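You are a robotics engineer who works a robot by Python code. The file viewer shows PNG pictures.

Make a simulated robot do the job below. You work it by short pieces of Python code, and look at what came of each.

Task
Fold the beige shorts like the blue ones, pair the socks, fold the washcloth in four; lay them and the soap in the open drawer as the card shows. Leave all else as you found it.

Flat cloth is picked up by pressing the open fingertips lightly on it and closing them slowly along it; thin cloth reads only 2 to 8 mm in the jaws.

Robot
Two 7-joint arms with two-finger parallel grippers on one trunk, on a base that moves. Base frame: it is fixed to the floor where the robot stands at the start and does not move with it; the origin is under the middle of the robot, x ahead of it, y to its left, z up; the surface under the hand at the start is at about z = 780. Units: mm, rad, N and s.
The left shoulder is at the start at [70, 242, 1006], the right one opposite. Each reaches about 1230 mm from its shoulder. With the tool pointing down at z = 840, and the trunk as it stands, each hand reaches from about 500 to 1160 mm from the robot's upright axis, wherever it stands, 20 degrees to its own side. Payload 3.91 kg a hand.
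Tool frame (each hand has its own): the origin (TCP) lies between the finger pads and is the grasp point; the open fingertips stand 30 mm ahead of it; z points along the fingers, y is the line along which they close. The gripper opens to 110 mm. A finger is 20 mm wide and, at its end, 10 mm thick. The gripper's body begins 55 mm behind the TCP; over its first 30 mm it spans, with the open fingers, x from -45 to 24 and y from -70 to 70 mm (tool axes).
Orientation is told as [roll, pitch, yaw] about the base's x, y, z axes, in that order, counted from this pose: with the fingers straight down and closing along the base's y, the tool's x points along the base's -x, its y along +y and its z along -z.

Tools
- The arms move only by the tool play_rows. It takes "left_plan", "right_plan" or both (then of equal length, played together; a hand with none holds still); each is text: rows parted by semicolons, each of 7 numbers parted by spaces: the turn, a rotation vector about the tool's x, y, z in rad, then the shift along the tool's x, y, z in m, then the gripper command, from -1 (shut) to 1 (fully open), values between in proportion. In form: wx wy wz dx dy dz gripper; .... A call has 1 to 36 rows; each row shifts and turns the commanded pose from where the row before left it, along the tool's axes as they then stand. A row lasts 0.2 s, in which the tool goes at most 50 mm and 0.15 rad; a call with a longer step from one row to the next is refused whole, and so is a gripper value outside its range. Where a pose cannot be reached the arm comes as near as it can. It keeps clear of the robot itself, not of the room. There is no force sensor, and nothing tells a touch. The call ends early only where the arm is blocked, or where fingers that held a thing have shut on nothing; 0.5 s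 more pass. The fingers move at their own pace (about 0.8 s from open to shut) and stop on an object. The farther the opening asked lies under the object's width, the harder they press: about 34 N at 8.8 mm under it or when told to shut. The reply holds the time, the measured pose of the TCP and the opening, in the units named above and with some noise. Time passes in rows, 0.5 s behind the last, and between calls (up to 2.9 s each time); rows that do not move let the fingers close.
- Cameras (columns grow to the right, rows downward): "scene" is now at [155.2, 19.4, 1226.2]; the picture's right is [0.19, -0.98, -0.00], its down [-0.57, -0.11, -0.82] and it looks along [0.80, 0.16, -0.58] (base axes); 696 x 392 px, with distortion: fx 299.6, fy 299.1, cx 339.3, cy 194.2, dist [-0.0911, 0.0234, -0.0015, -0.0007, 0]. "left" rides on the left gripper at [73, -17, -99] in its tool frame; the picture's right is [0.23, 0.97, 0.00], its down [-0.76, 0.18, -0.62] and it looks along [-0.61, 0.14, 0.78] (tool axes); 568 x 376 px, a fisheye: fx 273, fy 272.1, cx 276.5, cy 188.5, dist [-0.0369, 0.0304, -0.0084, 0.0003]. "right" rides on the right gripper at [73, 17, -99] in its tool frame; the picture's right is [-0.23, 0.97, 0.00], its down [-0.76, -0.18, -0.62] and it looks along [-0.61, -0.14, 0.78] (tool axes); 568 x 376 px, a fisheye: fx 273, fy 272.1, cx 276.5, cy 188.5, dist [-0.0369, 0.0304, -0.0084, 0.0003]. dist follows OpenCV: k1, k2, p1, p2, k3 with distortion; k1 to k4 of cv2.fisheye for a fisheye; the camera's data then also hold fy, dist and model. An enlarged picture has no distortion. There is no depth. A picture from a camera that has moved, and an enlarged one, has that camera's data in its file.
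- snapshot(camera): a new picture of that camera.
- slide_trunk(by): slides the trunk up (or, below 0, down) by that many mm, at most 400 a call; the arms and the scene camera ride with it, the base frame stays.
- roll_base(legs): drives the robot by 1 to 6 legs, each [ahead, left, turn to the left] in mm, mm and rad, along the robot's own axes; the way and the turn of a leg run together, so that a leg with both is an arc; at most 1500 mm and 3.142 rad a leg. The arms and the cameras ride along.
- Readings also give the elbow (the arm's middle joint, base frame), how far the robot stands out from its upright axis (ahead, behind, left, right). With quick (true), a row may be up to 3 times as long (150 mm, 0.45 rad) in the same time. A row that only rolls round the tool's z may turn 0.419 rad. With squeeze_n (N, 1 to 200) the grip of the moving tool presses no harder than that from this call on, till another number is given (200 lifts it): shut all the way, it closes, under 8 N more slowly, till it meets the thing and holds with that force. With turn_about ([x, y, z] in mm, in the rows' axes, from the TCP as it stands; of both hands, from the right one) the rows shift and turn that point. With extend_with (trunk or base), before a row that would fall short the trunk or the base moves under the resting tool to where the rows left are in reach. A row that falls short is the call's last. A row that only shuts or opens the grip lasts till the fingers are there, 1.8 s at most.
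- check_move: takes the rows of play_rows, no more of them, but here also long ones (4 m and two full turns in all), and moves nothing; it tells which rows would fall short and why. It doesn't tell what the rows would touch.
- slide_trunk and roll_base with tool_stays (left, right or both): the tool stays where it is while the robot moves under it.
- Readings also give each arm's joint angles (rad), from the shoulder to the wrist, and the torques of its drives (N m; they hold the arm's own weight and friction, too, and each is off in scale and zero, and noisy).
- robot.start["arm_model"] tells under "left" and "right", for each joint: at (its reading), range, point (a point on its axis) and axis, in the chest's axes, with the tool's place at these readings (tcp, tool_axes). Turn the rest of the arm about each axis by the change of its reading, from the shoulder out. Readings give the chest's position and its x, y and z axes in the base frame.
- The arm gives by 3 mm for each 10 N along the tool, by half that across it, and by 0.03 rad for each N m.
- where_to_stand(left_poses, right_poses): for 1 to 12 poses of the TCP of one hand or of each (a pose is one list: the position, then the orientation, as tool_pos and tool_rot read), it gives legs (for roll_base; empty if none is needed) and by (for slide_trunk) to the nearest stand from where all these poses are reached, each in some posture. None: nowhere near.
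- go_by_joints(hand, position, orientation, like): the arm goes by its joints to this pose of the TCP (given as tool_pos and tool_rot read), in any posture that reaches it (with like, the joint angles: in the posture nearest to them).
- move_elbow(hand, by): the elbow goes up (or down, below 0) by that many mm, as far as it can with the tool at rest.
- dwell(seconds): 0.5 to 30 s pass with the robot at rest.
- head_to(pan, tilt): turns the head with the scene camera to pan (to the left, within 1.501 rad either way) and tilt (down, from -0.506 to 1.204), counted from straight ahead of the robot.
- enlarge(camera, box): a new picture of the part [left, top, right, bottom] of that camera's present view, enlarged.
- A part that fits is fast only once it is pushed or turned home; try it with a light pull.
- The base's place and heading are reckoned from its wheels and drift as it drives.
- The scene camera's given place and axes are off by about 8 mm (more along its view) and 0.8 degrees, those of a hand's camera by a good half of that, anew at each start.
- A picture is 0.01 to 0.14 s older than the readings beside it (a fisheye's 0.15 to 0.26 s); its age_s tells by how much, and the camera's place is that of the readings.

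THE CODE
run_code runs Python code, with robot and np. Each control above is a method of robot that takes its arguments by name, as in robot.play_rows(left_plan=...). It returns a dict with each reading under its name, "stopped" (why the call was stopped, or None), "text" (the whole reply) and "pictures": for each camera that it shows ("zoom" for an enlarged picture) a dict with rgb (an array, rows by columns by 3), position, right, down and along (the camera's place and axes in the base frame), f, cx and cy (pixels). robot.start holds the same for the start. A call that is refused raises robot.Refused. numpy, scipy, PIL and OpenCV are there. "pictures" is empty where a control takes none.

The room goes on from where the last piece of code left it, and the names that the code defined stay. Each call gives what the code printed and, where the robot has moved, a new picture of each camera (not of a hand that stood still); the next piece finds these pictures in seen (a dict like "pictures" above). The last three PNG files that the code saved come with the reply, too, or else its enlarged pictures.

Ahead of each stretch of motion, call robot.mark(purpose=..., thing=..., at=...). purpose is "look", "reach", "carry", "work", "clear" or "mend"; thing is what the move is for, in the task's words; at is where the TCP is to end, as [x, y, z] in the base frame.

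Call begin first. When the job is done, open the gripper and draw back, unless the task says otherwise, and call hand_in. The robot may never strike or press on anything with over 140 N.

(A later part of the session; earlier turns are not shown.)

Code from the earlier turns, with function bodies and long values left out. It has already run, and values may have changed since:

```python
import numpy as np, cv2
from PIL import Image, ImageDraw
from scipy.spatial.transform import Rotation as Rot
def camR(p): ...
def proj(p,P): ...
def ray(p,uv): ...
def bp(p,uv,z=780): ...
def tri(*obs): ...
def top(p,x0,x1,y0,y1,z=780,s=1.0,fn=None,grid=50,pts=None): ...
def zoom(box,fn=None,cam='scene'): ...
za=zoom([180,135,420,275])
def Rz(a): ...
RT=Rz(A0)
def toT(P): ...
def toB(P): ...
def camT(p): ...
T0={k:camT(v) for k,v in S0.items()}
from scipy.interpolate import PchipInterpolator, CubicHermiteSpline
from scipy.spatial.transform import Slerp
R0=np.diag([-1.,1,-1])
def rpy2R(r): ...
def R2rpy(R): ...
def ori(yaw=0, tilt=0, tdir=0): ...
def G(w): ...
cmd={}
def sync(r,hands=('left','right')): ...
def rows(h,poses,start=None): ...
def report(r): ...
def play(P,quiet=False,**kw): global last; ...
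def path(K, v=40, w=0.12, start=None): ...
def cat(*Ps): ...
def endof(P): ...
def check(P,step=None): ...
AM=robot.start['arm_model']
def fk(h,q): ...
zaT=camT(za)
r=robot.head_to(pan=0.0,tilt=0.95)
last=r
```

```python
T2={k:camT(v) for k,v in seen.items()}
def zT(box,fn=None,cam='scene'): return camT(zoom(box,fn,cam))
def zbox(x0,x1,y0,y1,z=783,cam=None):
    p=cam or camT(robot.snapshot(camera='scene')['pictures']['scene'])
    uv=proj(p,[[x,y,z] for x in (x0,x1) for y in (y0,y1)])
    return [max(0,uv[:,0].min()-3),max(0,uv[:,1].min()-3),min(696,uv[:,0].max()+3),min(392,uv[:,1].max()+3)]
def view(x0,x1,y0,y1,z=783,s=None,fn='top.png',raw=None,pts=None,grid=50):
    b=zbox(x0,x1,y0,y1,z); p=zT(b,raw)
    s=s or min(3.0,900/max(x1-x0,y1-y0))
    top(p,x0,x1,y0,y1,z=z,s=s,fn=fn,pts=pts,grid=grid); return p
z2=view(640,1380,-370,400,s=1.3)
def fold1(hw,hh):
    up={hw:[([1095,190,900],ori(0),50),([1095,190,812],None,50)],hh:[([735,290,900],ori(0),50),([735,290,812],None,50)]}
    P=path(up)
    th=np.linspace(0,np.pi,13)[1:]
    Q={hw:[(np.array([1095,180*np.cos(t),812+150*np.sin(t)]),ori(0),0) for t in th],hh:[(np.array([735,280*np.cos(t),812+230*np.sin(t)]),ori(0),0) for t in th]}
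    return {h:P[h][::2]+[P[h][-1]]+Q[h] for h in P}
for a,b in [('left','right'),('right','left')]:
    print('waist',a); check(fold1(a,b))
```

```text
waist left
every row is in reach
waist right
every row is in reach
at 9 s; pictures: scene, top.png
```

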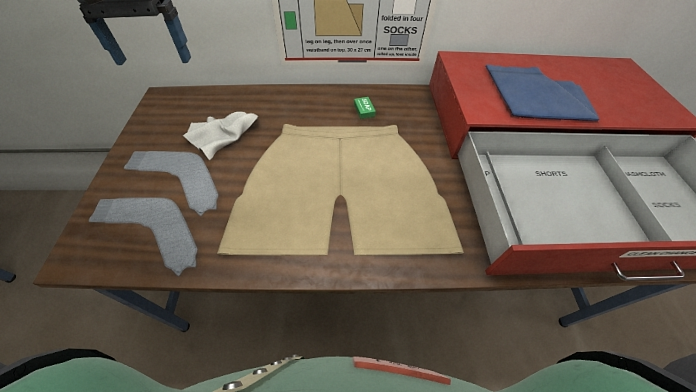

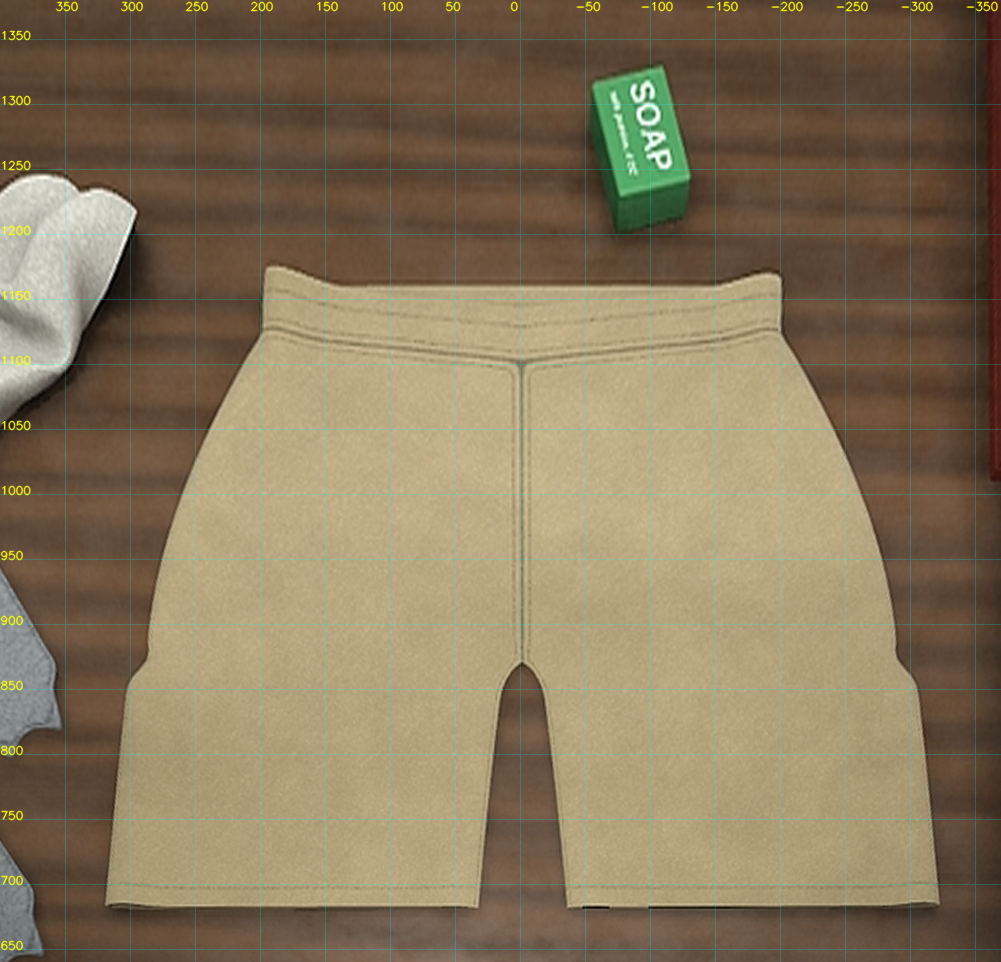

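```python
def mark(purpose,thing,at): robot.mark(purpose=purpose,thing=thing,at=[float(x) for x in toB(at)])
mark('reach','beige shorts',[1095,191,835])
P=path({'left':[([1070,205,960],ori(0),50),([1095,191,835],None,50)],'right':[([745,240,960],ori(0),50),([737,289,835],None,50)]},v=[45,30])
check(P); r=play(P)
```

```text
every row is in reach
t=15.0
 left [1094.6  190.3  837.2] err [-0.4 -0.7  2.2] rot err [-0.  -0.1 -0.2] w=51.0 j=[1.35, 0.61, -1.75, 1.44, 1.41, -1.24, 0.87] elbow [ 752.  525. 1200.]
 right [737.1 287.9 836.6] err [ 0.1 -1.1  1.6] rot err [-0.2 -0.2 -0.3] w=50.8 j=[1.44, -0.07, -1.98, 1.74, -1.79, 1.21, -1.26] elbow [ 829. -167. 1221.]
at 15 s; pictures: scene, right, left
```

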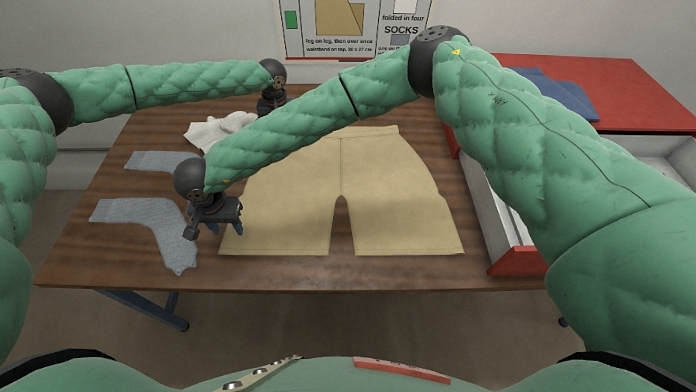

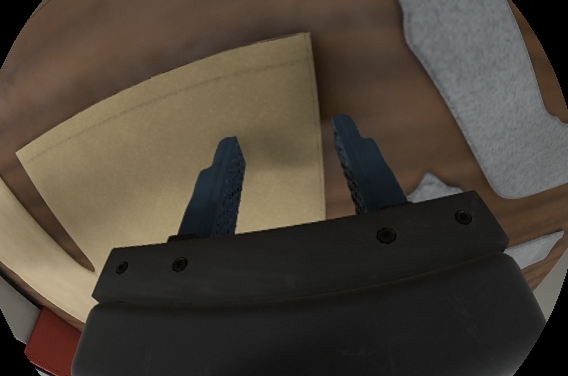

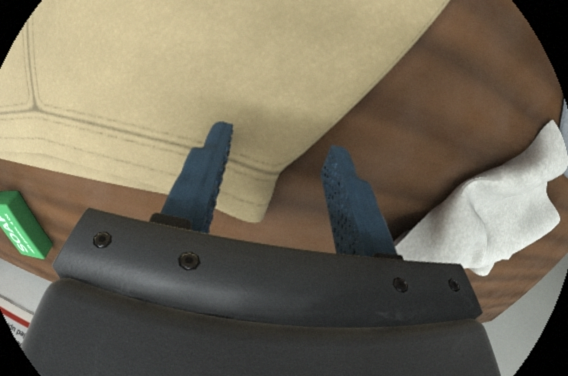

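```python
T3={k:camT(v) for k,v in seen.items()}
def tips(h,w=None):
    p,R,g=cmd[h]; w=g if w is None else w
    return [p+R@np.array([sx*10,sy*(w/2+t),30]) for sx in(-1,1) for sy in (-1,1) for t in (0,10)]
def hand(h,fn,z=783,half=90,s=4):
    p=camT(robot.snapshot(camera=h)['pictures'][h]); c=cmd[h][0]
    return p,top(p,c[0]-half,c[0]+half,c[1]-half,c[1]+half,z=z,s=s,fn=fn,grid=20,pts=tips(h))
a=top(T3['right'],640,820,200,380,z=783,s=4,grid=20,pts=tips('right'))
b=top(T3['left'],1010,1190,100,280,z=783,s=4,grid=20,pts=tips('left'))
Image.fromarray(np.hstack([a,b])).save('h.png')
print('hem corner',tri((T3['right'],[310,32.5]),(T2['scene'],[217.5,253.5]),(T0['left'],[361,108])))
print('hem inner',tri((T3['right'],[16,153]),(T2['scene'],[328,254.5]),(T0['left'],[104,100])))
print('seam junction',tri((T3['left'],[36,108]),(T2['scene'],[340.5,138.5]),(T2['left'],[126,126.5])))
for h in ('left','right'): print(proj(T3[h],tips(h)).round(0).tolist())
```

```text
hem corner (array([683. , 319. , 781.7]), [array([-1.4,  1.8]), array([-0.4,  0.6]), array([0. , 0.7])])
hem inner (array([685.2,  29.5, 776.2]), [array([-1.5,  1.5]), array([0.5, 0.5]), array([2.3, 0.1])])
seam junction (array([1104.3,   -2.9,  781.8]), [array([1.3, 0.1]), array([-0.1, -0.4]), array([-0.3, -0.5])])
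[[231.0, 155.0], [214.0, 152.0], [315.0, 171.0], [331.0, 174.0], [236.0, 124.0], [218.0, 121.0], [326.0, 143.0], [342.0, 146.0]]
[[240.0, 170.0], [224.0, 173.0], [325.0, 153.0], [342.0, 150.0], [229.0, 141.0], [212.0, 145.0], [320.0, 122.0], [338.0, 119.0]]
at 15 s; pictures: h.png
```

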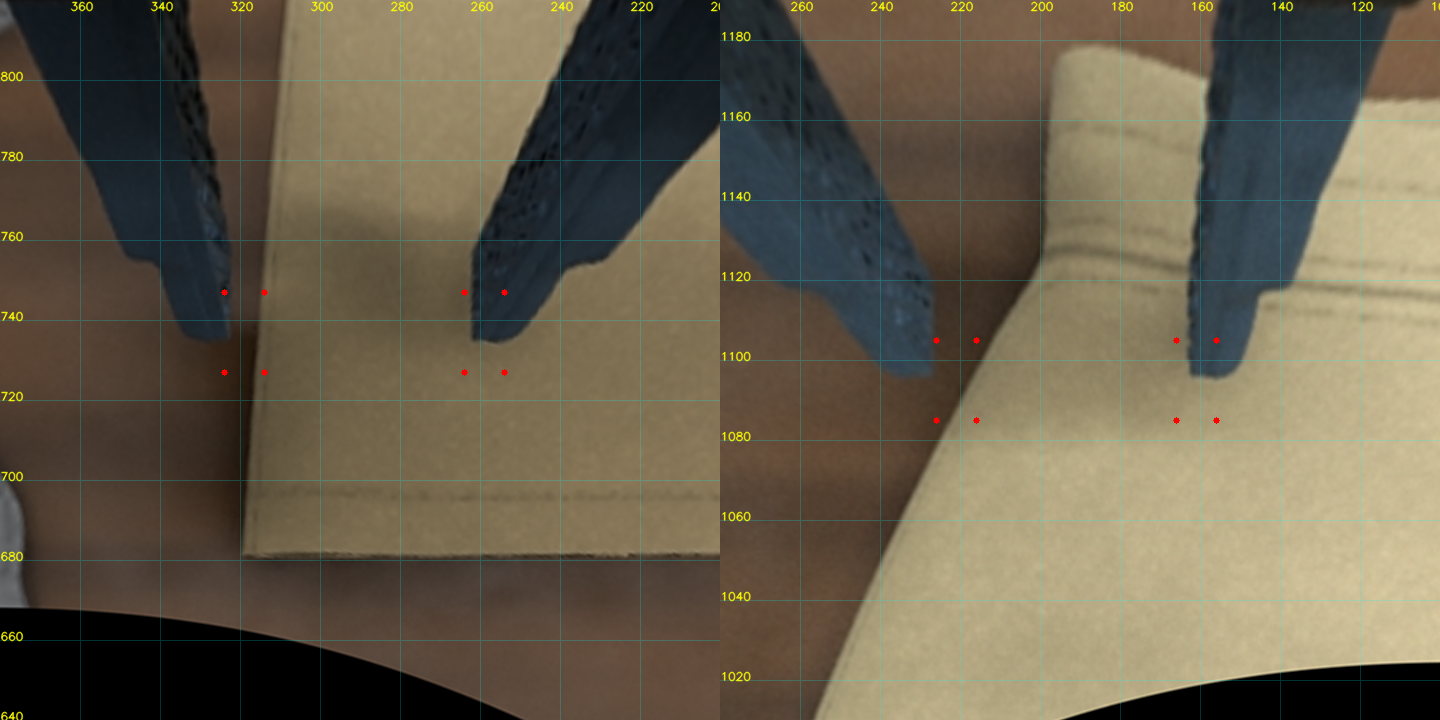

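```python
def tq(r): print({h:[round(x,1) for x in r[h+'_joint torques']] for h in ('left','right')})
tq(last)
P=path({'left':[([1095,195,814],None,50)],'right':[([737,293,814],None,50)]},v=12); r=play(P); tq(r)
P={h:[(cmd[h][0]+[0,0,-4],cmd[h][1],50)] for h in cmd}; r=play(P); tq(r)
```

```text
{'left': [52.0, 6.3, 18.7, 2.5, 0.0, -0.0, -0.4], 'right': [31.9, -6.2, 19.3, 6.5, 0.6, 0.4, 0.3]}
t=16.0
 left [1094.3  194.2  816.8] err [-0.7 -0.8  2.8] rot err [-0.  -0.1 -0.2] w=51.0 j=[1.33, 0.61, -1.75, 1.42, 1.4, -1.23, 0.86] elbow [ 750.  523. 1189.]
 right [737.5 292.2 815.5] err [ 0.5 -0.8  1.5] rot err [-0.2 -0.2 -0.3] w=50.8 j=[1.41, -0.09, -2.0, 1.7, -1.81, 1.19, -1.26] elbow [ 826. -161. 1207.]
{'left': [51.9, 7.5, 18.1, 2.6, -0.2, -0.1, -0.3], 'right': [30.6, -7.2, 19.6, 6.7, 0.4, 0.0, 0.2]}
t=16.9
 left [1094.1  193.9  813.2] err [-0.9 -1.1  3.2] rot err [-0.2  0.  -0.2] w=48.0 j=[1.32, 0.61, -1.75, 1.42, 1.4, -1.22, 0.86] elbow [ 750.  522. 1187.]
 right [737.3 292.  812.2] err [ 0.3 -1.   2.2] rot err [-0.3 -0.2 -0.3] w=50.8 j=[1.41, -0.09, -2.0, 1.7, -1.81, 1.19, -1.26] elbow [ 825. -161. 1205.]
{'left': [50.7, 7.4, 18.5, 1.9, -0.0, -0.1, -0.5], 'right': [31.6, -6.7, 18.2, 5.3, 0.7, 0.2, 0.2]}
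at 17 s; pictures: scene, right, left
```

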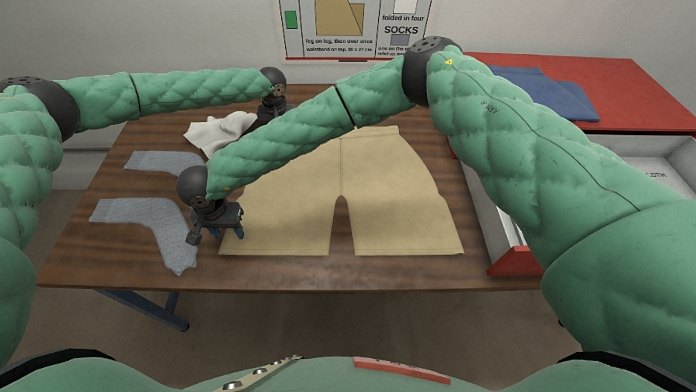

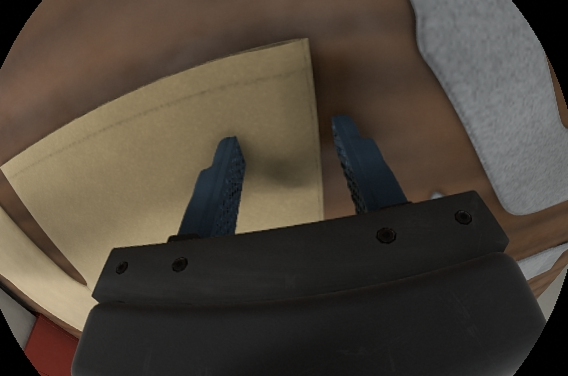

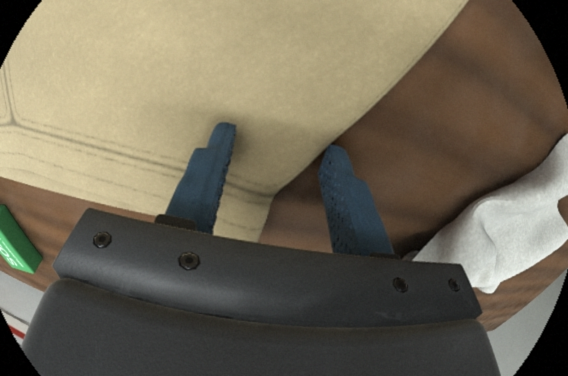

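```python
P={h:[(cmd[h][0]+[0,0,-4],cmd[h][1],50)] for h in cmd}; r=play(P); tq(r)
```

```text
t=17.7
 left [1094.3  194.   812.1] err [-0.7 -1.   6.1] rot err [-0.5 -0.1 -0.2] w=51.0 j=[1.32, 0.61, -1.75, 1.41, 1.4, -1.22, 0.85] elbow [ 749.  521. 1185.]
 right [737.2 292.3 811.5] err [ 0.2 -0.7  5.5] rot err [-0.6 -0.3 -0.2] w=50.8 j=[1.41, -0.09, -2.0, 1.69, -1.81, 1.19, -1.27] elbow [ 825. -159. 1205.]
{'left': [44.4, 7.4, 14.1, 1.4, -0.3, 0.1, -0.3], 'right': [28.2, -6.4, 14.4, 5.3, 0.8, 0.1, 0.2]}
at 18 s; pictures: scene, left
```

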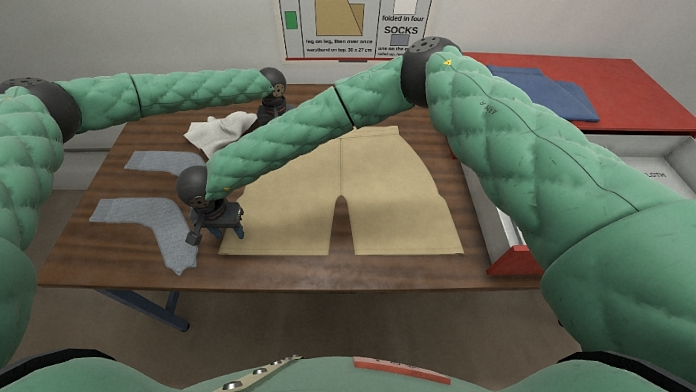

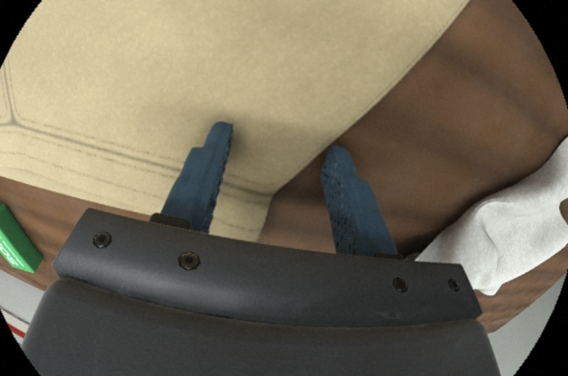

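```python
def closing(hs,w0,step=5,dz=0):
    ws=list(np.arange(w0-step,12,-step))+[0,0]
    return {h:[(cmd[h][0]+[0,0,dz],cmd[h][1],w) for w in ws] for h in hs}
r=play(closing(['left','right'],50,dz=1)); tq(r)
```

```text
t=25.3
 left [1094.3  193.1  813. ] err [-0.7 -1.9  6. ] rot err [-0.3  0.1 -0.2] w=8.0 j=[1.32, 0.6, -1.74, 1.41, 1.4, -1.22, 0.85] elbow [ 750.  521. 1185.]
 right [737.7 292.4 811.9] err [ 0.7 -0.6  4.9] rot err [-0.2 -0.2 -0.1] w=8.2 j=[1.41, -0.09, -2.0, 1.7, -1.81, 1.19, -1.27] elbow [ 825. -160. 1204.]
{'left': [46.2, 9.5, 14.4, 0.2, -0.6, 0.0, -0.5], 'right': [28.1, -7.4, 14.9, 7.8, 1.1, -0.1, 0.3]}
at 25 s; pictures: scene, right, left
```

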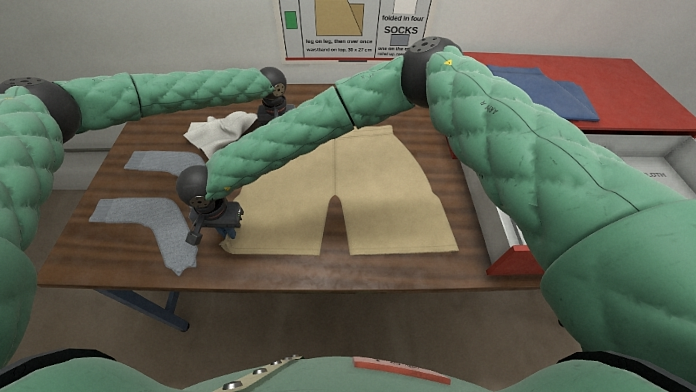

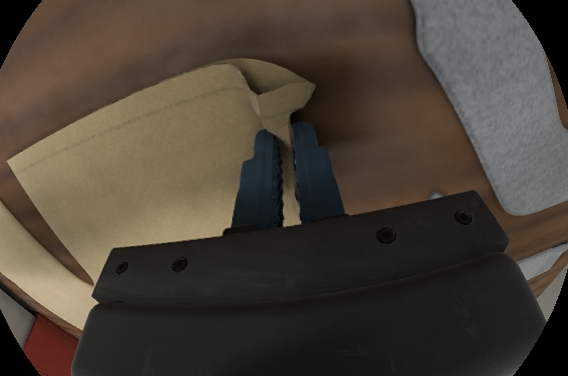

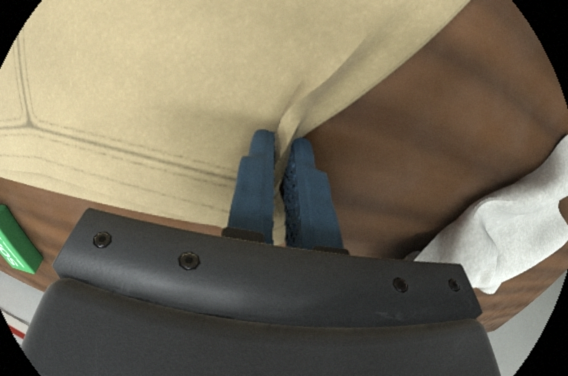

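```python
z3=view(640,1250,-370,400,s=1.3)
zoom([190,30,370,150],'a.png','right'); zoom([200,60,380,240],'b.png','left');
```

```text
at 25 s; pictures: top.png, a.png, b.png
```

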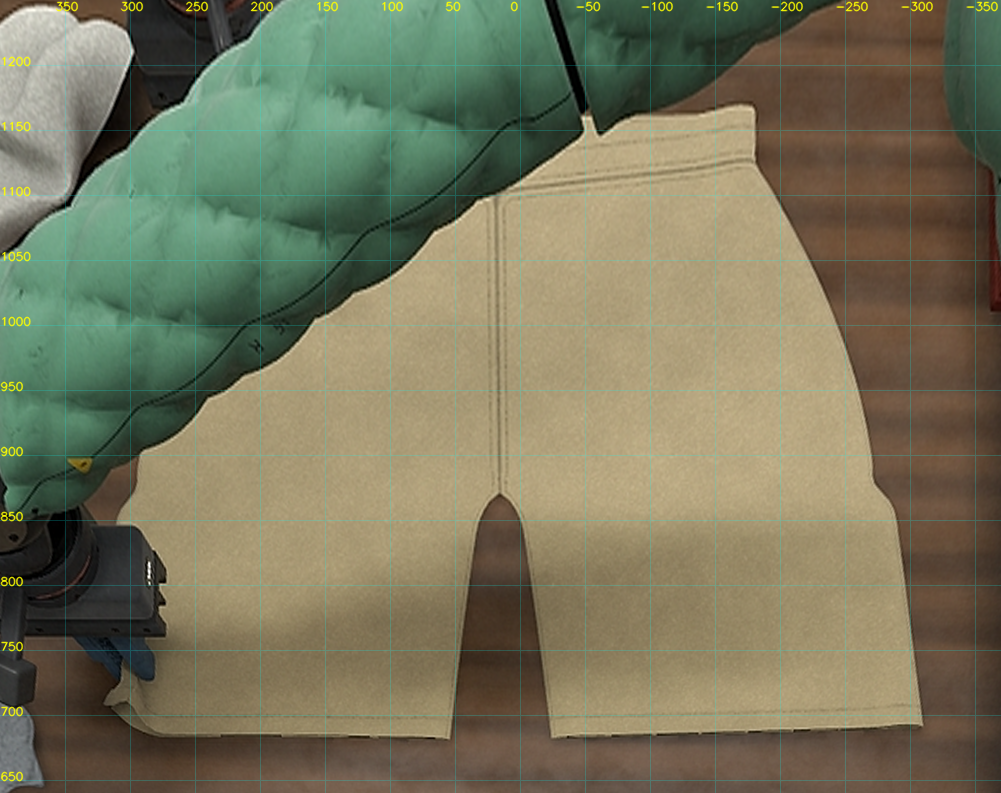

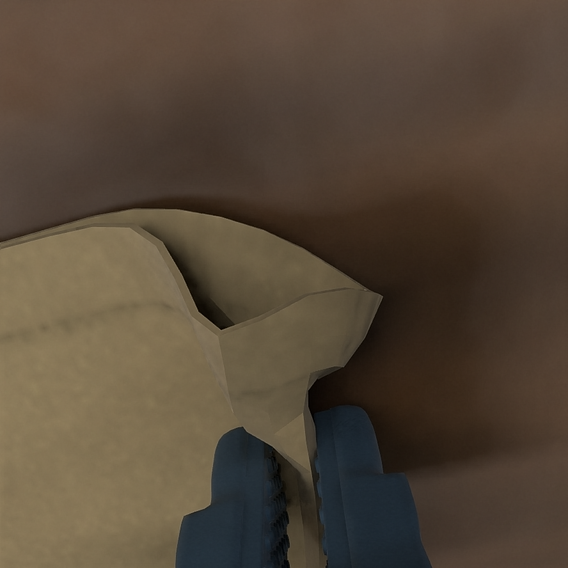

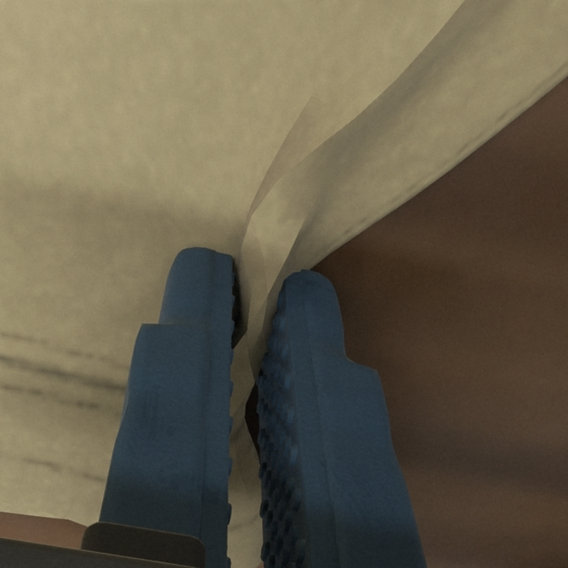

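```python
mark('work','beige shorts',[1098,-146,832])
th=np.linspace(0,np.pi,9)[1:]
def arc(u0,u1,c,Ra,Rb,H,z0,z1,tilt):
    out=[]
    for t in th:
        s=t/np.pi; R=Ra+(Rb-Ra)*s
        out.append(([u0+(u1-u0)*s,c+R*np.cos(t),z0+(z1-z0)*s+H*np.sin(t)],ori(0,tilt*s,90),0))
    return out
P=path({'left':arc(1095,1097,18,177,164,135,812,832,20),'right':arc(737,741,16,277,261,215,812,832,18)},v=32)
print(len(P['left'])); c=check(P)
if 'every row' in c['text']: r=play(P)
```

```text
26
every row is in reach
t=31.6
 left [1096.1 -147.6  834. ] err [-0.9 -1.6  2. ] rot err [-0.1 -0.3 -0.3] w=4.2 j=[1.36, -0.04, -1.84, 1.0, 1.36, -1.54, 1.1] elbow [ 825.  187. 1186.]
 right [ 740.2 -246.1  833.9] err [-0.8 -1.1  1.9] rot err [-0.1  0.  -0.2] w=4.0 j=[1.43, 1.11, -2.08, 2.24, -1.94, 0.84, -1.95] elbow [ 561. -712. 1250.]
at 32 s; pictures: scene, right, left
```

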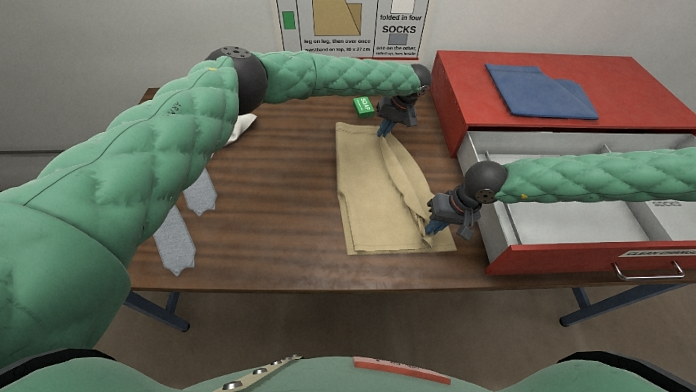

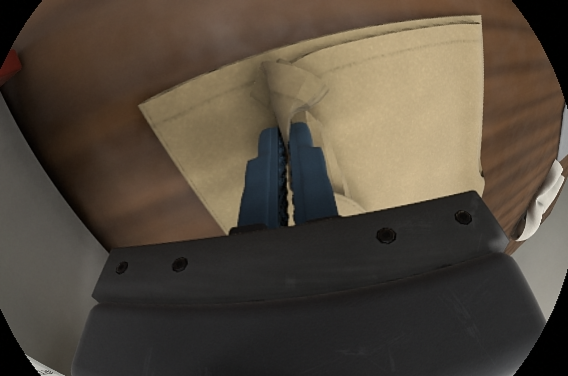

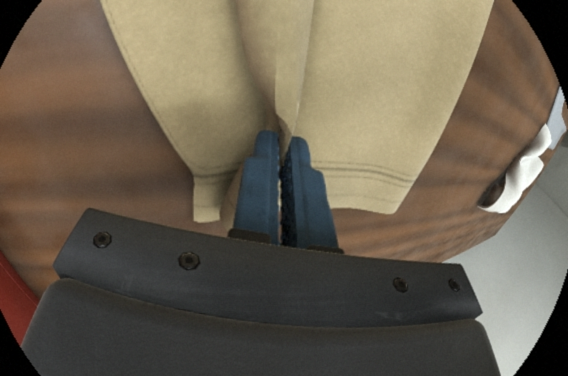

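```python
z3=view(640,1250,-370,100,s=1.5,raw='a.png')
a=zoom([190,30,390,230],None,'right'); b=zoom([170,40,370,240],None,'left');
Image.fromarray(np.hstack([a['rgb'],b['rgb']])).save('h.png')
```

```text
at 32 s; pictures: a.png, top.png, h.png
```

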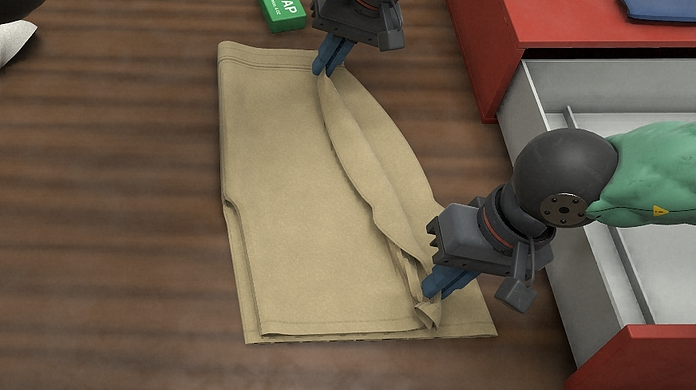

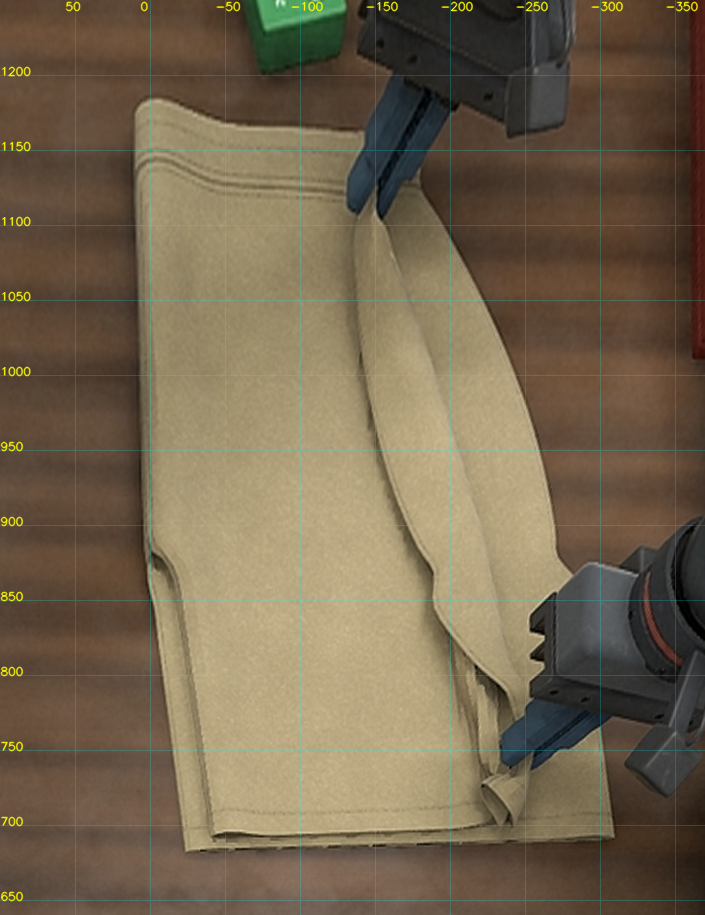

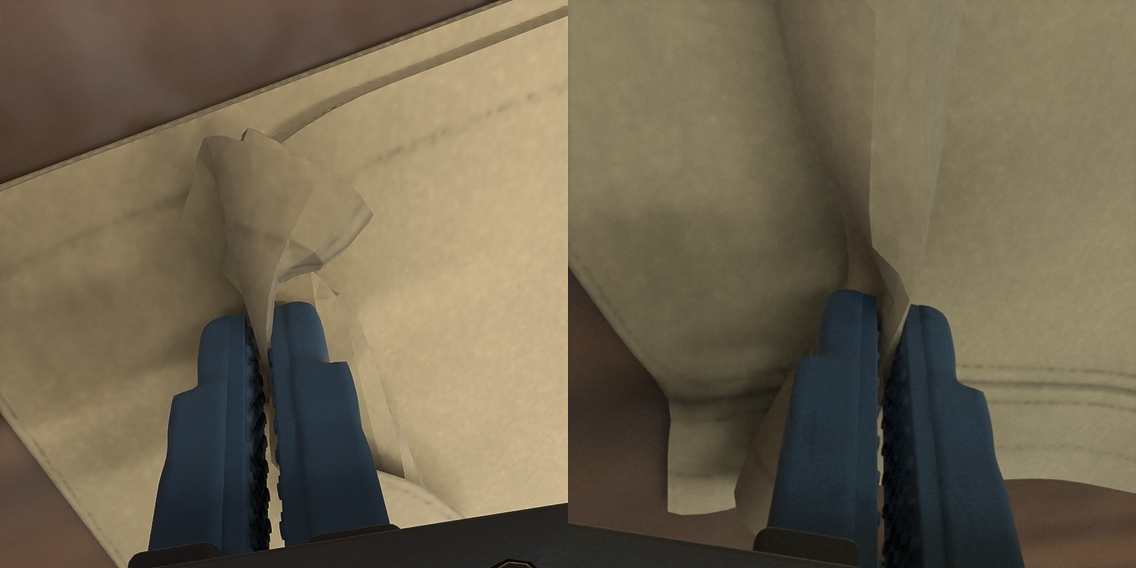

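```python
def tip2tcp(tip,R): return np.array(tip,float)-30*R[:,2]
Rl=ori(0,28,90); Rr=ori(0,14,90)
P=path({'left':[(tip2tcp([1096,-152,798],Rl),Rl,0)],'right':[(tip2tcp([738,-258,797],Rr),Rr,0)]},v=8)
c=check(P)
if 'every row' in c['text']:
    e=endof(P)
    P=cat(P,{h:[(e[h][0]+[0,0,2],e[h][1],28)] for h in e})
    r=play(P)
    z3=view(640,1250,-370,100,s=1.5,raw='a.png')
```

```text
every row is in reach
t=33.1
 left [1095.7 -166.8  828.8] err [-0.3 -0.7  2.3] rot err [ 0.  -0.1 -0.1] w=28.2 j=[1.36, -0.14, -1.9, 0.86, 1.36, -1.62, 1.08] elbow [ 816.  131. 1184.]
 right [ 736.8 -266.6  829.6] err [-1.2 -1.3  1.5] rot err [-0.   0.  -0.3] w=28.0 j=[1.43, 1.13, -2.09, 2.25, -1.97, 0.89, -1.94] elbow [ 554. -716. 1253.]
at 33 s; pictures: scene, right, left, a.png, top.png
```

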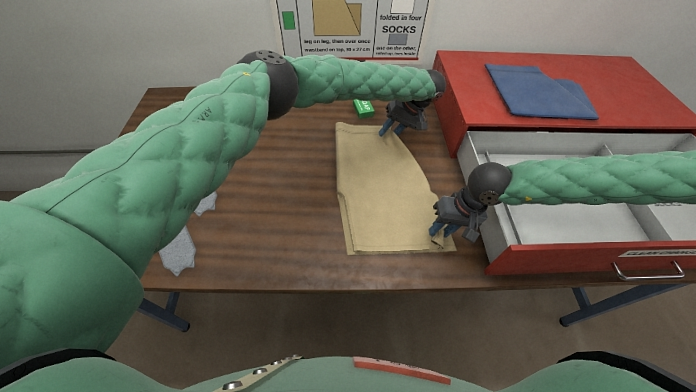

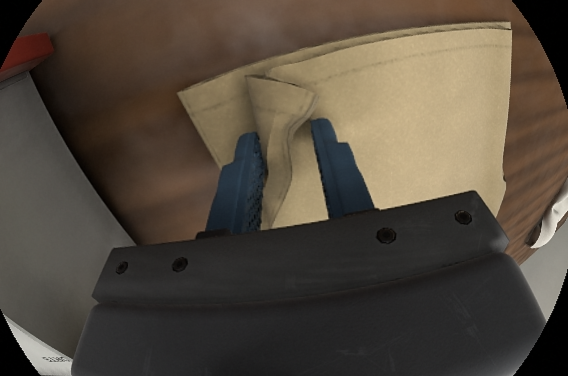

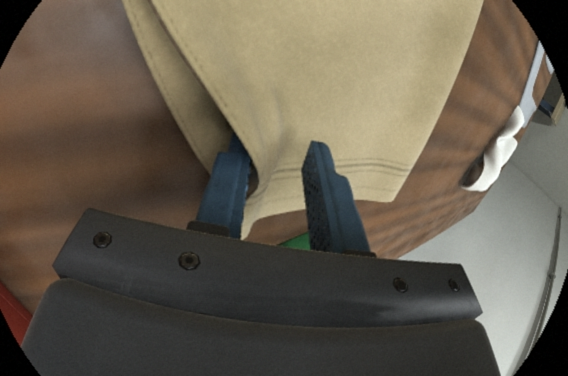

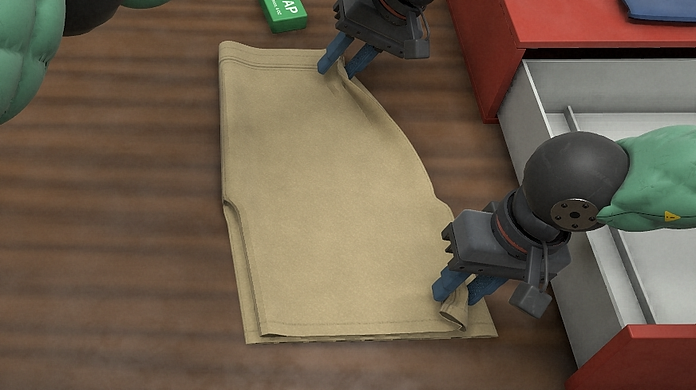

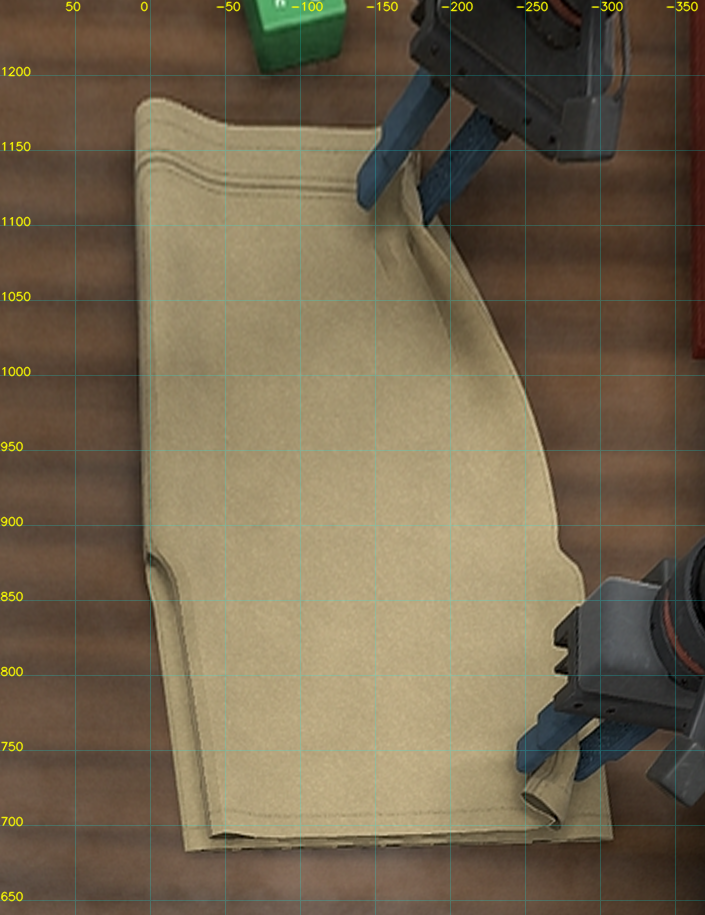

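```python
mark('clear','beige shorts',[1060,-215,930])
Rl=ori(0,15,90); Rr=ori(0,-10,90)
P=path({'left':[(tip2tcp([1096,-200,806],Rl),Rl,28),([1050,-200,930],ori(0),50)],
        'right':[(tip2tcp([738,-305,804],Rr),Rr,28),([745,-290,930],ori(0),50)]},v=[16,35])
for q in P['right']:
    p,R,w=q; print(p.round(),(p+R@[0,-66,-55]).round(),(p+R@[0,-62,-130]).round())
c=check(P)
if 'every row' in c['text']:
    r=play(P)
    z3=view(640,1250,-370,100,s=1.5,raw='a.png')
```

```text
[ 738. -273.  829.] [ 738. -346.  874.] [ 738. -353.  949.]
[ 738. -284.  830.] [ 738. -353.  882.] [ 738. -352.  957.]
[ 738. -295.  831.] [ 738. -357.  890.] [ 738. -349.  965.]
[ 738. -300.  833.] [ 738. -356.  898.] [ 738. -340.  971.]
[ 739. -299.  846.] [ 739. -357.  909.] [ 739. -343.  983.]
[ 741. -296.  876.] [ 741. -356.  937.] [ 741. -346. 1011.]
[ 743. -292.  909.] [ 743. -356.  967.] [ 743. -348. 1042.]
[ 745. -290.  930.] [ 745. -356.  985.] [ 745. -352. 1060.]
every row is in reach
t=35.7
 left [1049.3 -201.2  932.5] err [-0.7 -1.2  2.5] rot err [ 0.2 -0.2 -0.2] w=50.5 j=[1.41, 0.08, -1.68, 1.28, 1.44, -1.41, 1.22] elbow [ 834.  252. 1215.]
 right [ 743.1 -290.8  931.1] err [-1.9 -0.8  1.1] rot err [-0.1 -0.1 -0.3] w=50.0 j=[1.61, 1.15, -2.06, 2.35, -1.9, 1.24, -1.88] elbow [ 552. -720. 1300.]
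at 36 s; pictures: scene, right, left, a.png, top.png
```

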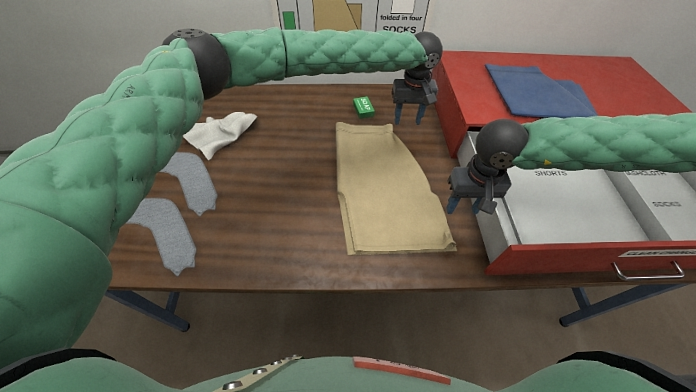

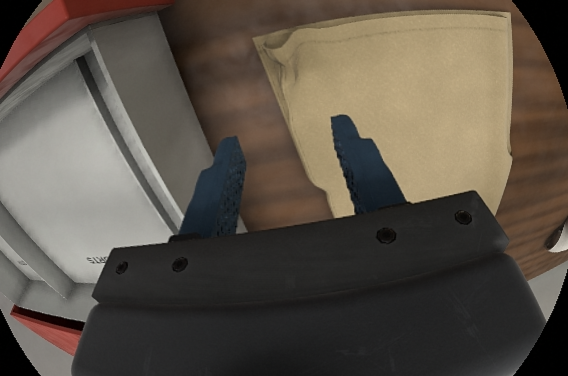

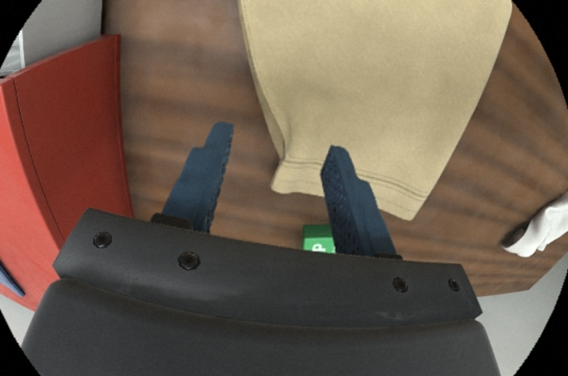

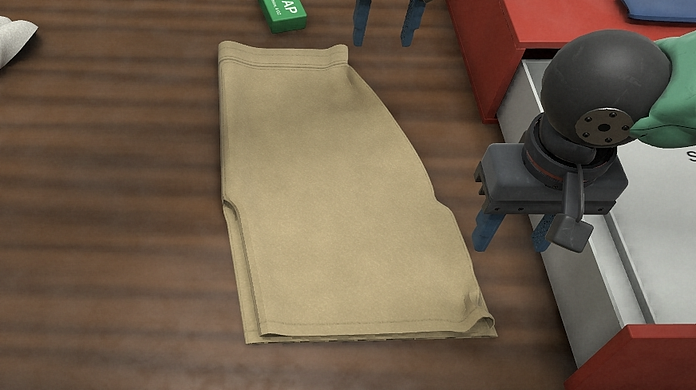

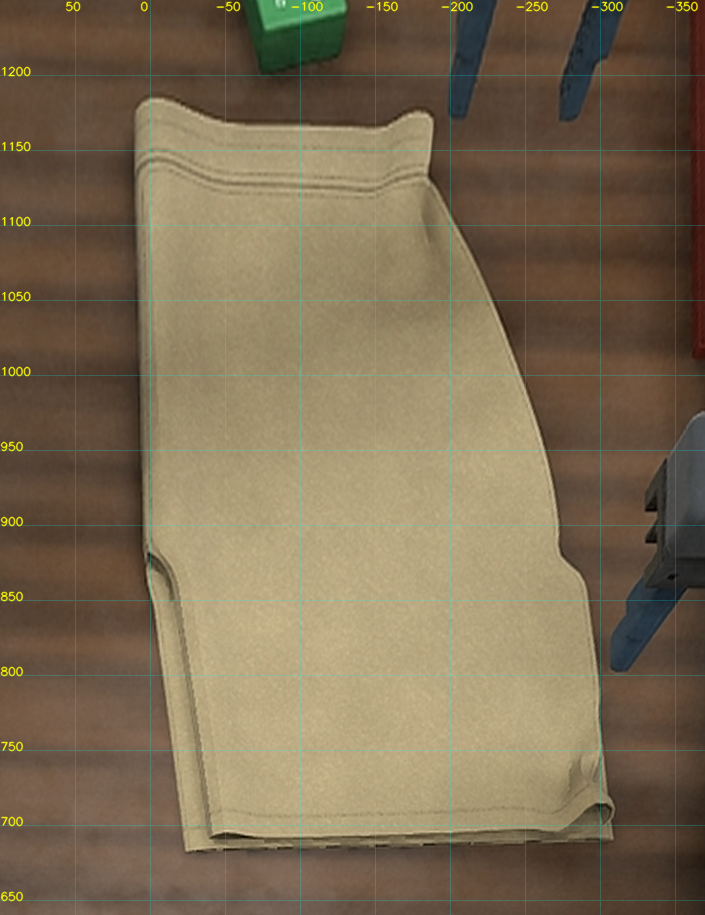

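```python
mark('reach','beige shorts',[888,-36,810])
Ry=ori(-90)
P=path({'left':[([900,-45,880],Ry,64),([888,-35,830],None,64),([888,-35,808],None,64)],
        'right':[([875,-250,880],Ry,64),([888,-244,830],None,64),([888,-244,808],None,64)]},v=[40,25,9],w=0.14)
c=check(P)
if 'every row' in c['text']:
    r=play(P); tq(r)
```

```text
every row is in reach
t=39.4
 left [887.4 -35.3 814.6] err [-0.6 -0.3  6.6] rot err [-0.  -0.2 -0.2] w=62.5 j=[1.36, 0.41, -1.9, 1.8, 1.26, -1.22, -0.1] elbow [ 796.  427. 1190.]
 right [ 886.7 -244.8  813.9] err [-1.3 -0.8  5.9] rot err [ 0.1 -0.3 -0.1] w=64.0 j=[1.4, 0.88, -1.96, 1.94, -1.9, 1.13, -0.42] elbow [ 661. -637. 1231.]
{'left': [41.8, 3.9, 13.2, 3.4, -0.2, 0.2, -0.3], 'right': [23.5, -1.2, 13.8, 7.8, 0.8, -0.2, 0.2]}
at 39 s; pictures: scene, right, left
```

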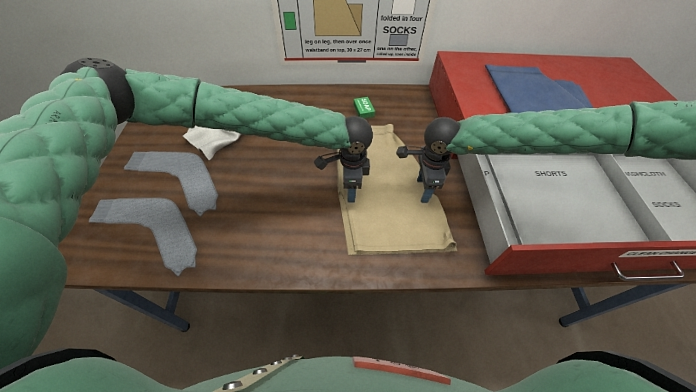

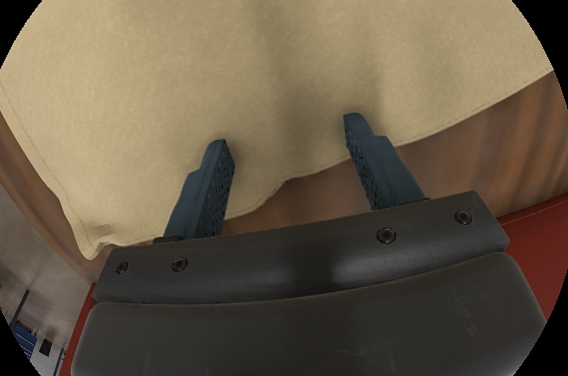

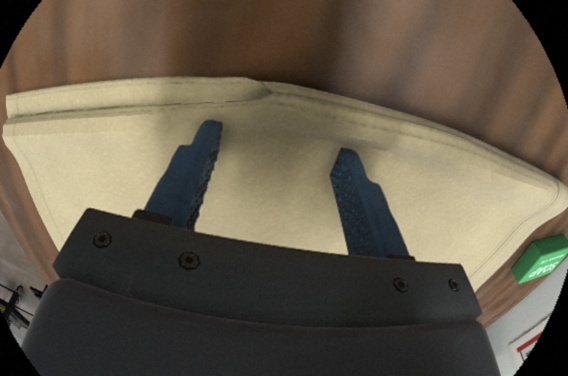

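```python
def closing(hs,w0,step=4,dz=1.5,start=None):
    ws=list(np.arange(w0-step,13,-step))+[0,0]; n=len(ws); st=start or cmd
    return {h:[(st[h][0]+[0,0,dz*min(i+1,n-1)/(n-1)],st[h][1],w) for i,w in enumerate(ws)] for h in hs}
mark('work','beige shorts',[888,-35,810])
r=play(closing(['left','right'],64,dz=2)); tq(r)
z3=view(640,1250,-370,100,s=1.5,raw='a.png')
a=zoom([160,40,400,240],None,'right'); b=zoom([160,30,400,230],None,'left');
Image.fromarray(np.hstack([a['rgb'],b['rgb']])).save('h.png')
```

```text
t=45.2
 left [888.2 -36.3 816.2] err [ 0.2 -1.3  6.2] rot err [-0.  -0.5 -0.2] w=8.5 j=[1.36, 0.41, -1.89, 1.8, 1.26, -1.23, -0.09] elbow [ 797.  426. 1190.]
 right [ 887.3 -244.7  816.2] err [-0.7 -0.7  6.2] rot err [ 0.4 -0.5  0.2] w=10.5 j=[1.4, 0.89, -1.95, 1.94, -1.9, 1.13, -0.42] elbow [ 659. -639. 1231.]
{'left': [42.8, 4.5, 14.4, 3.3, -0.1, -0.2, -0.4], 'right': [23.4, 0.1, 13.0, 6.3, 0.8, 0.5, 0.2]}
at 45 s; pictures: scene, right, left, a.png, top.png, h.png
```

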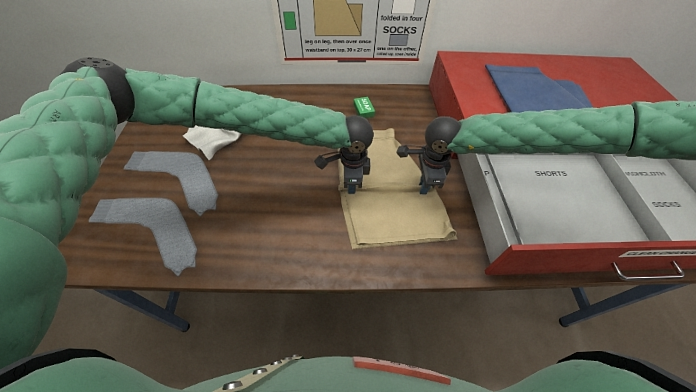

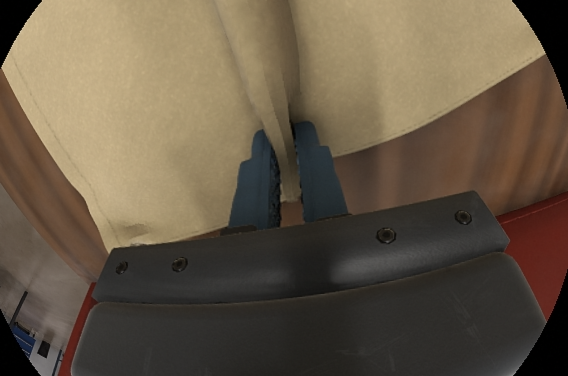

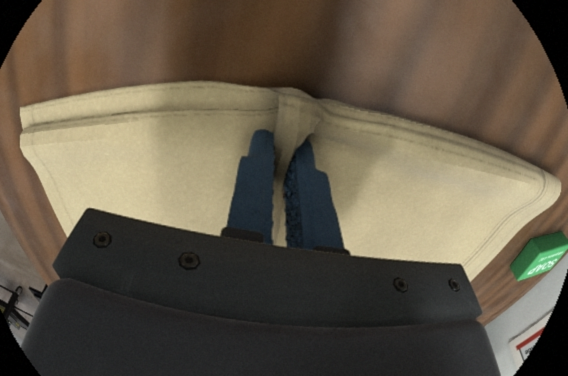

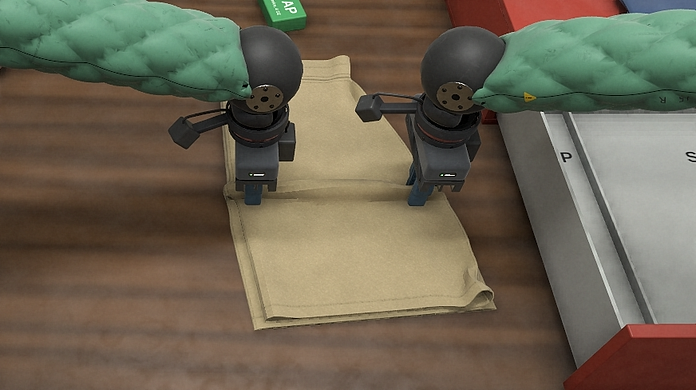

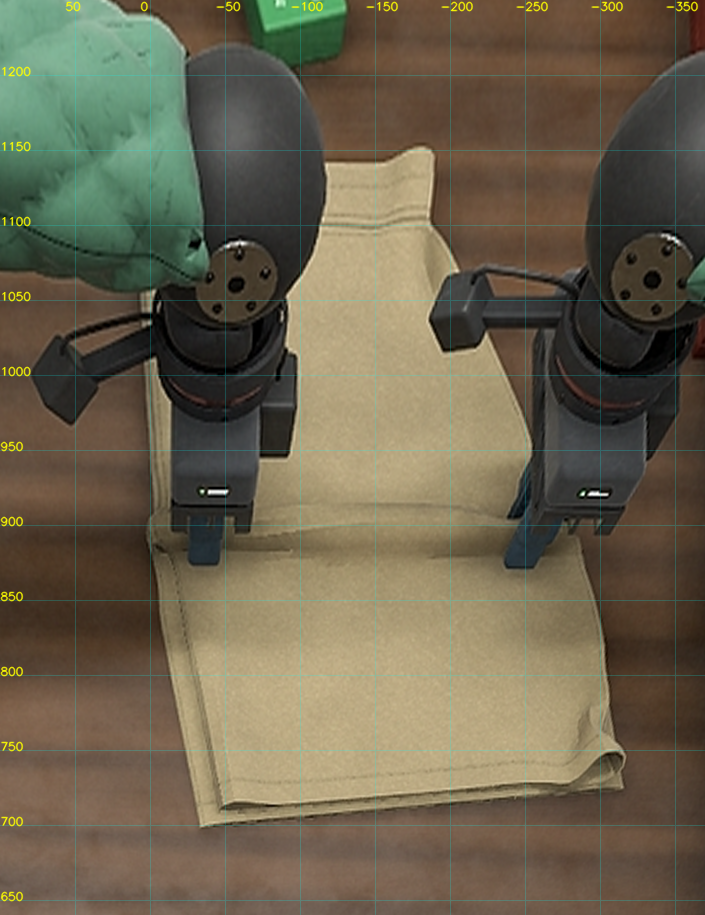

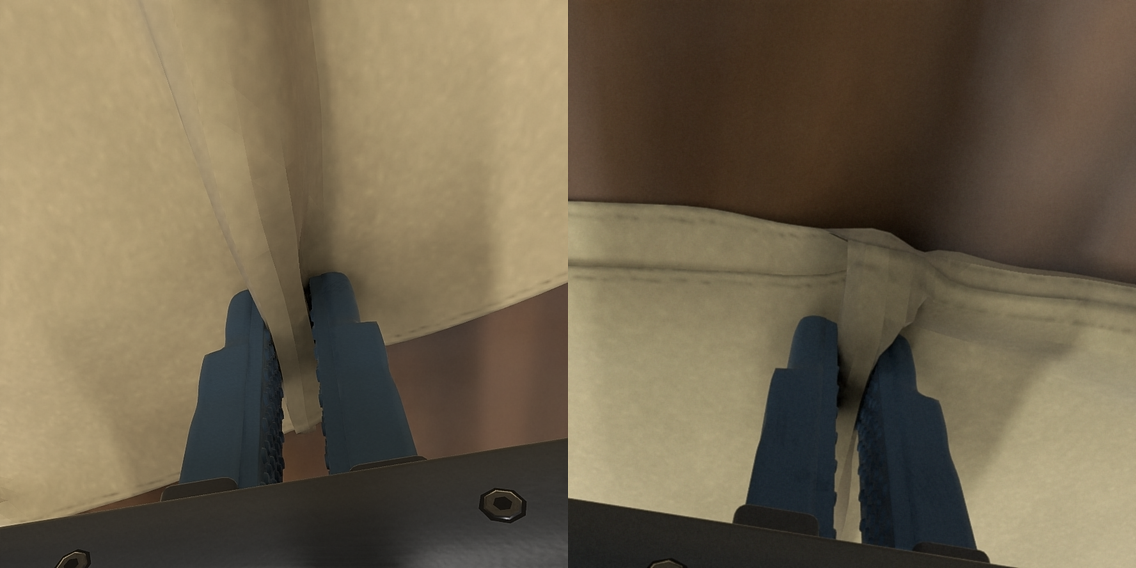

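```python
mark('work','beige shorts',[900,-35,900])
P=path({'left':[([900,-35,900],None,0)],'right':[([900,-244,900],None,0)]},v=20)
r=play(P)
z3=view(640,1250,-370,100,s=1.5,raw='a.png',fn=None)
```

```text
t=46.9
 left [899.8 -35.6 903.4] err [-0.2 -0.6  3.4] rot err [ 0.   0.1 -0.1] w=8.0 j=[1.45, 0.44, -1.83, 1.86, 1.37, -1.3, -0.11] elbow [ 800.  440. 1238.]
 right [ 899.  -245.5  902.1] err [-1.  -1.5  2.1] rot err [-0.   0.1  0.2] w=8.5 j=[1.5, 0.92, -1.91, 2.0, -1.79, 1.24, -0.45] elbow [ 653. -650. 1271.]
at 47 s; pictures: scene, right, left, a.png
```

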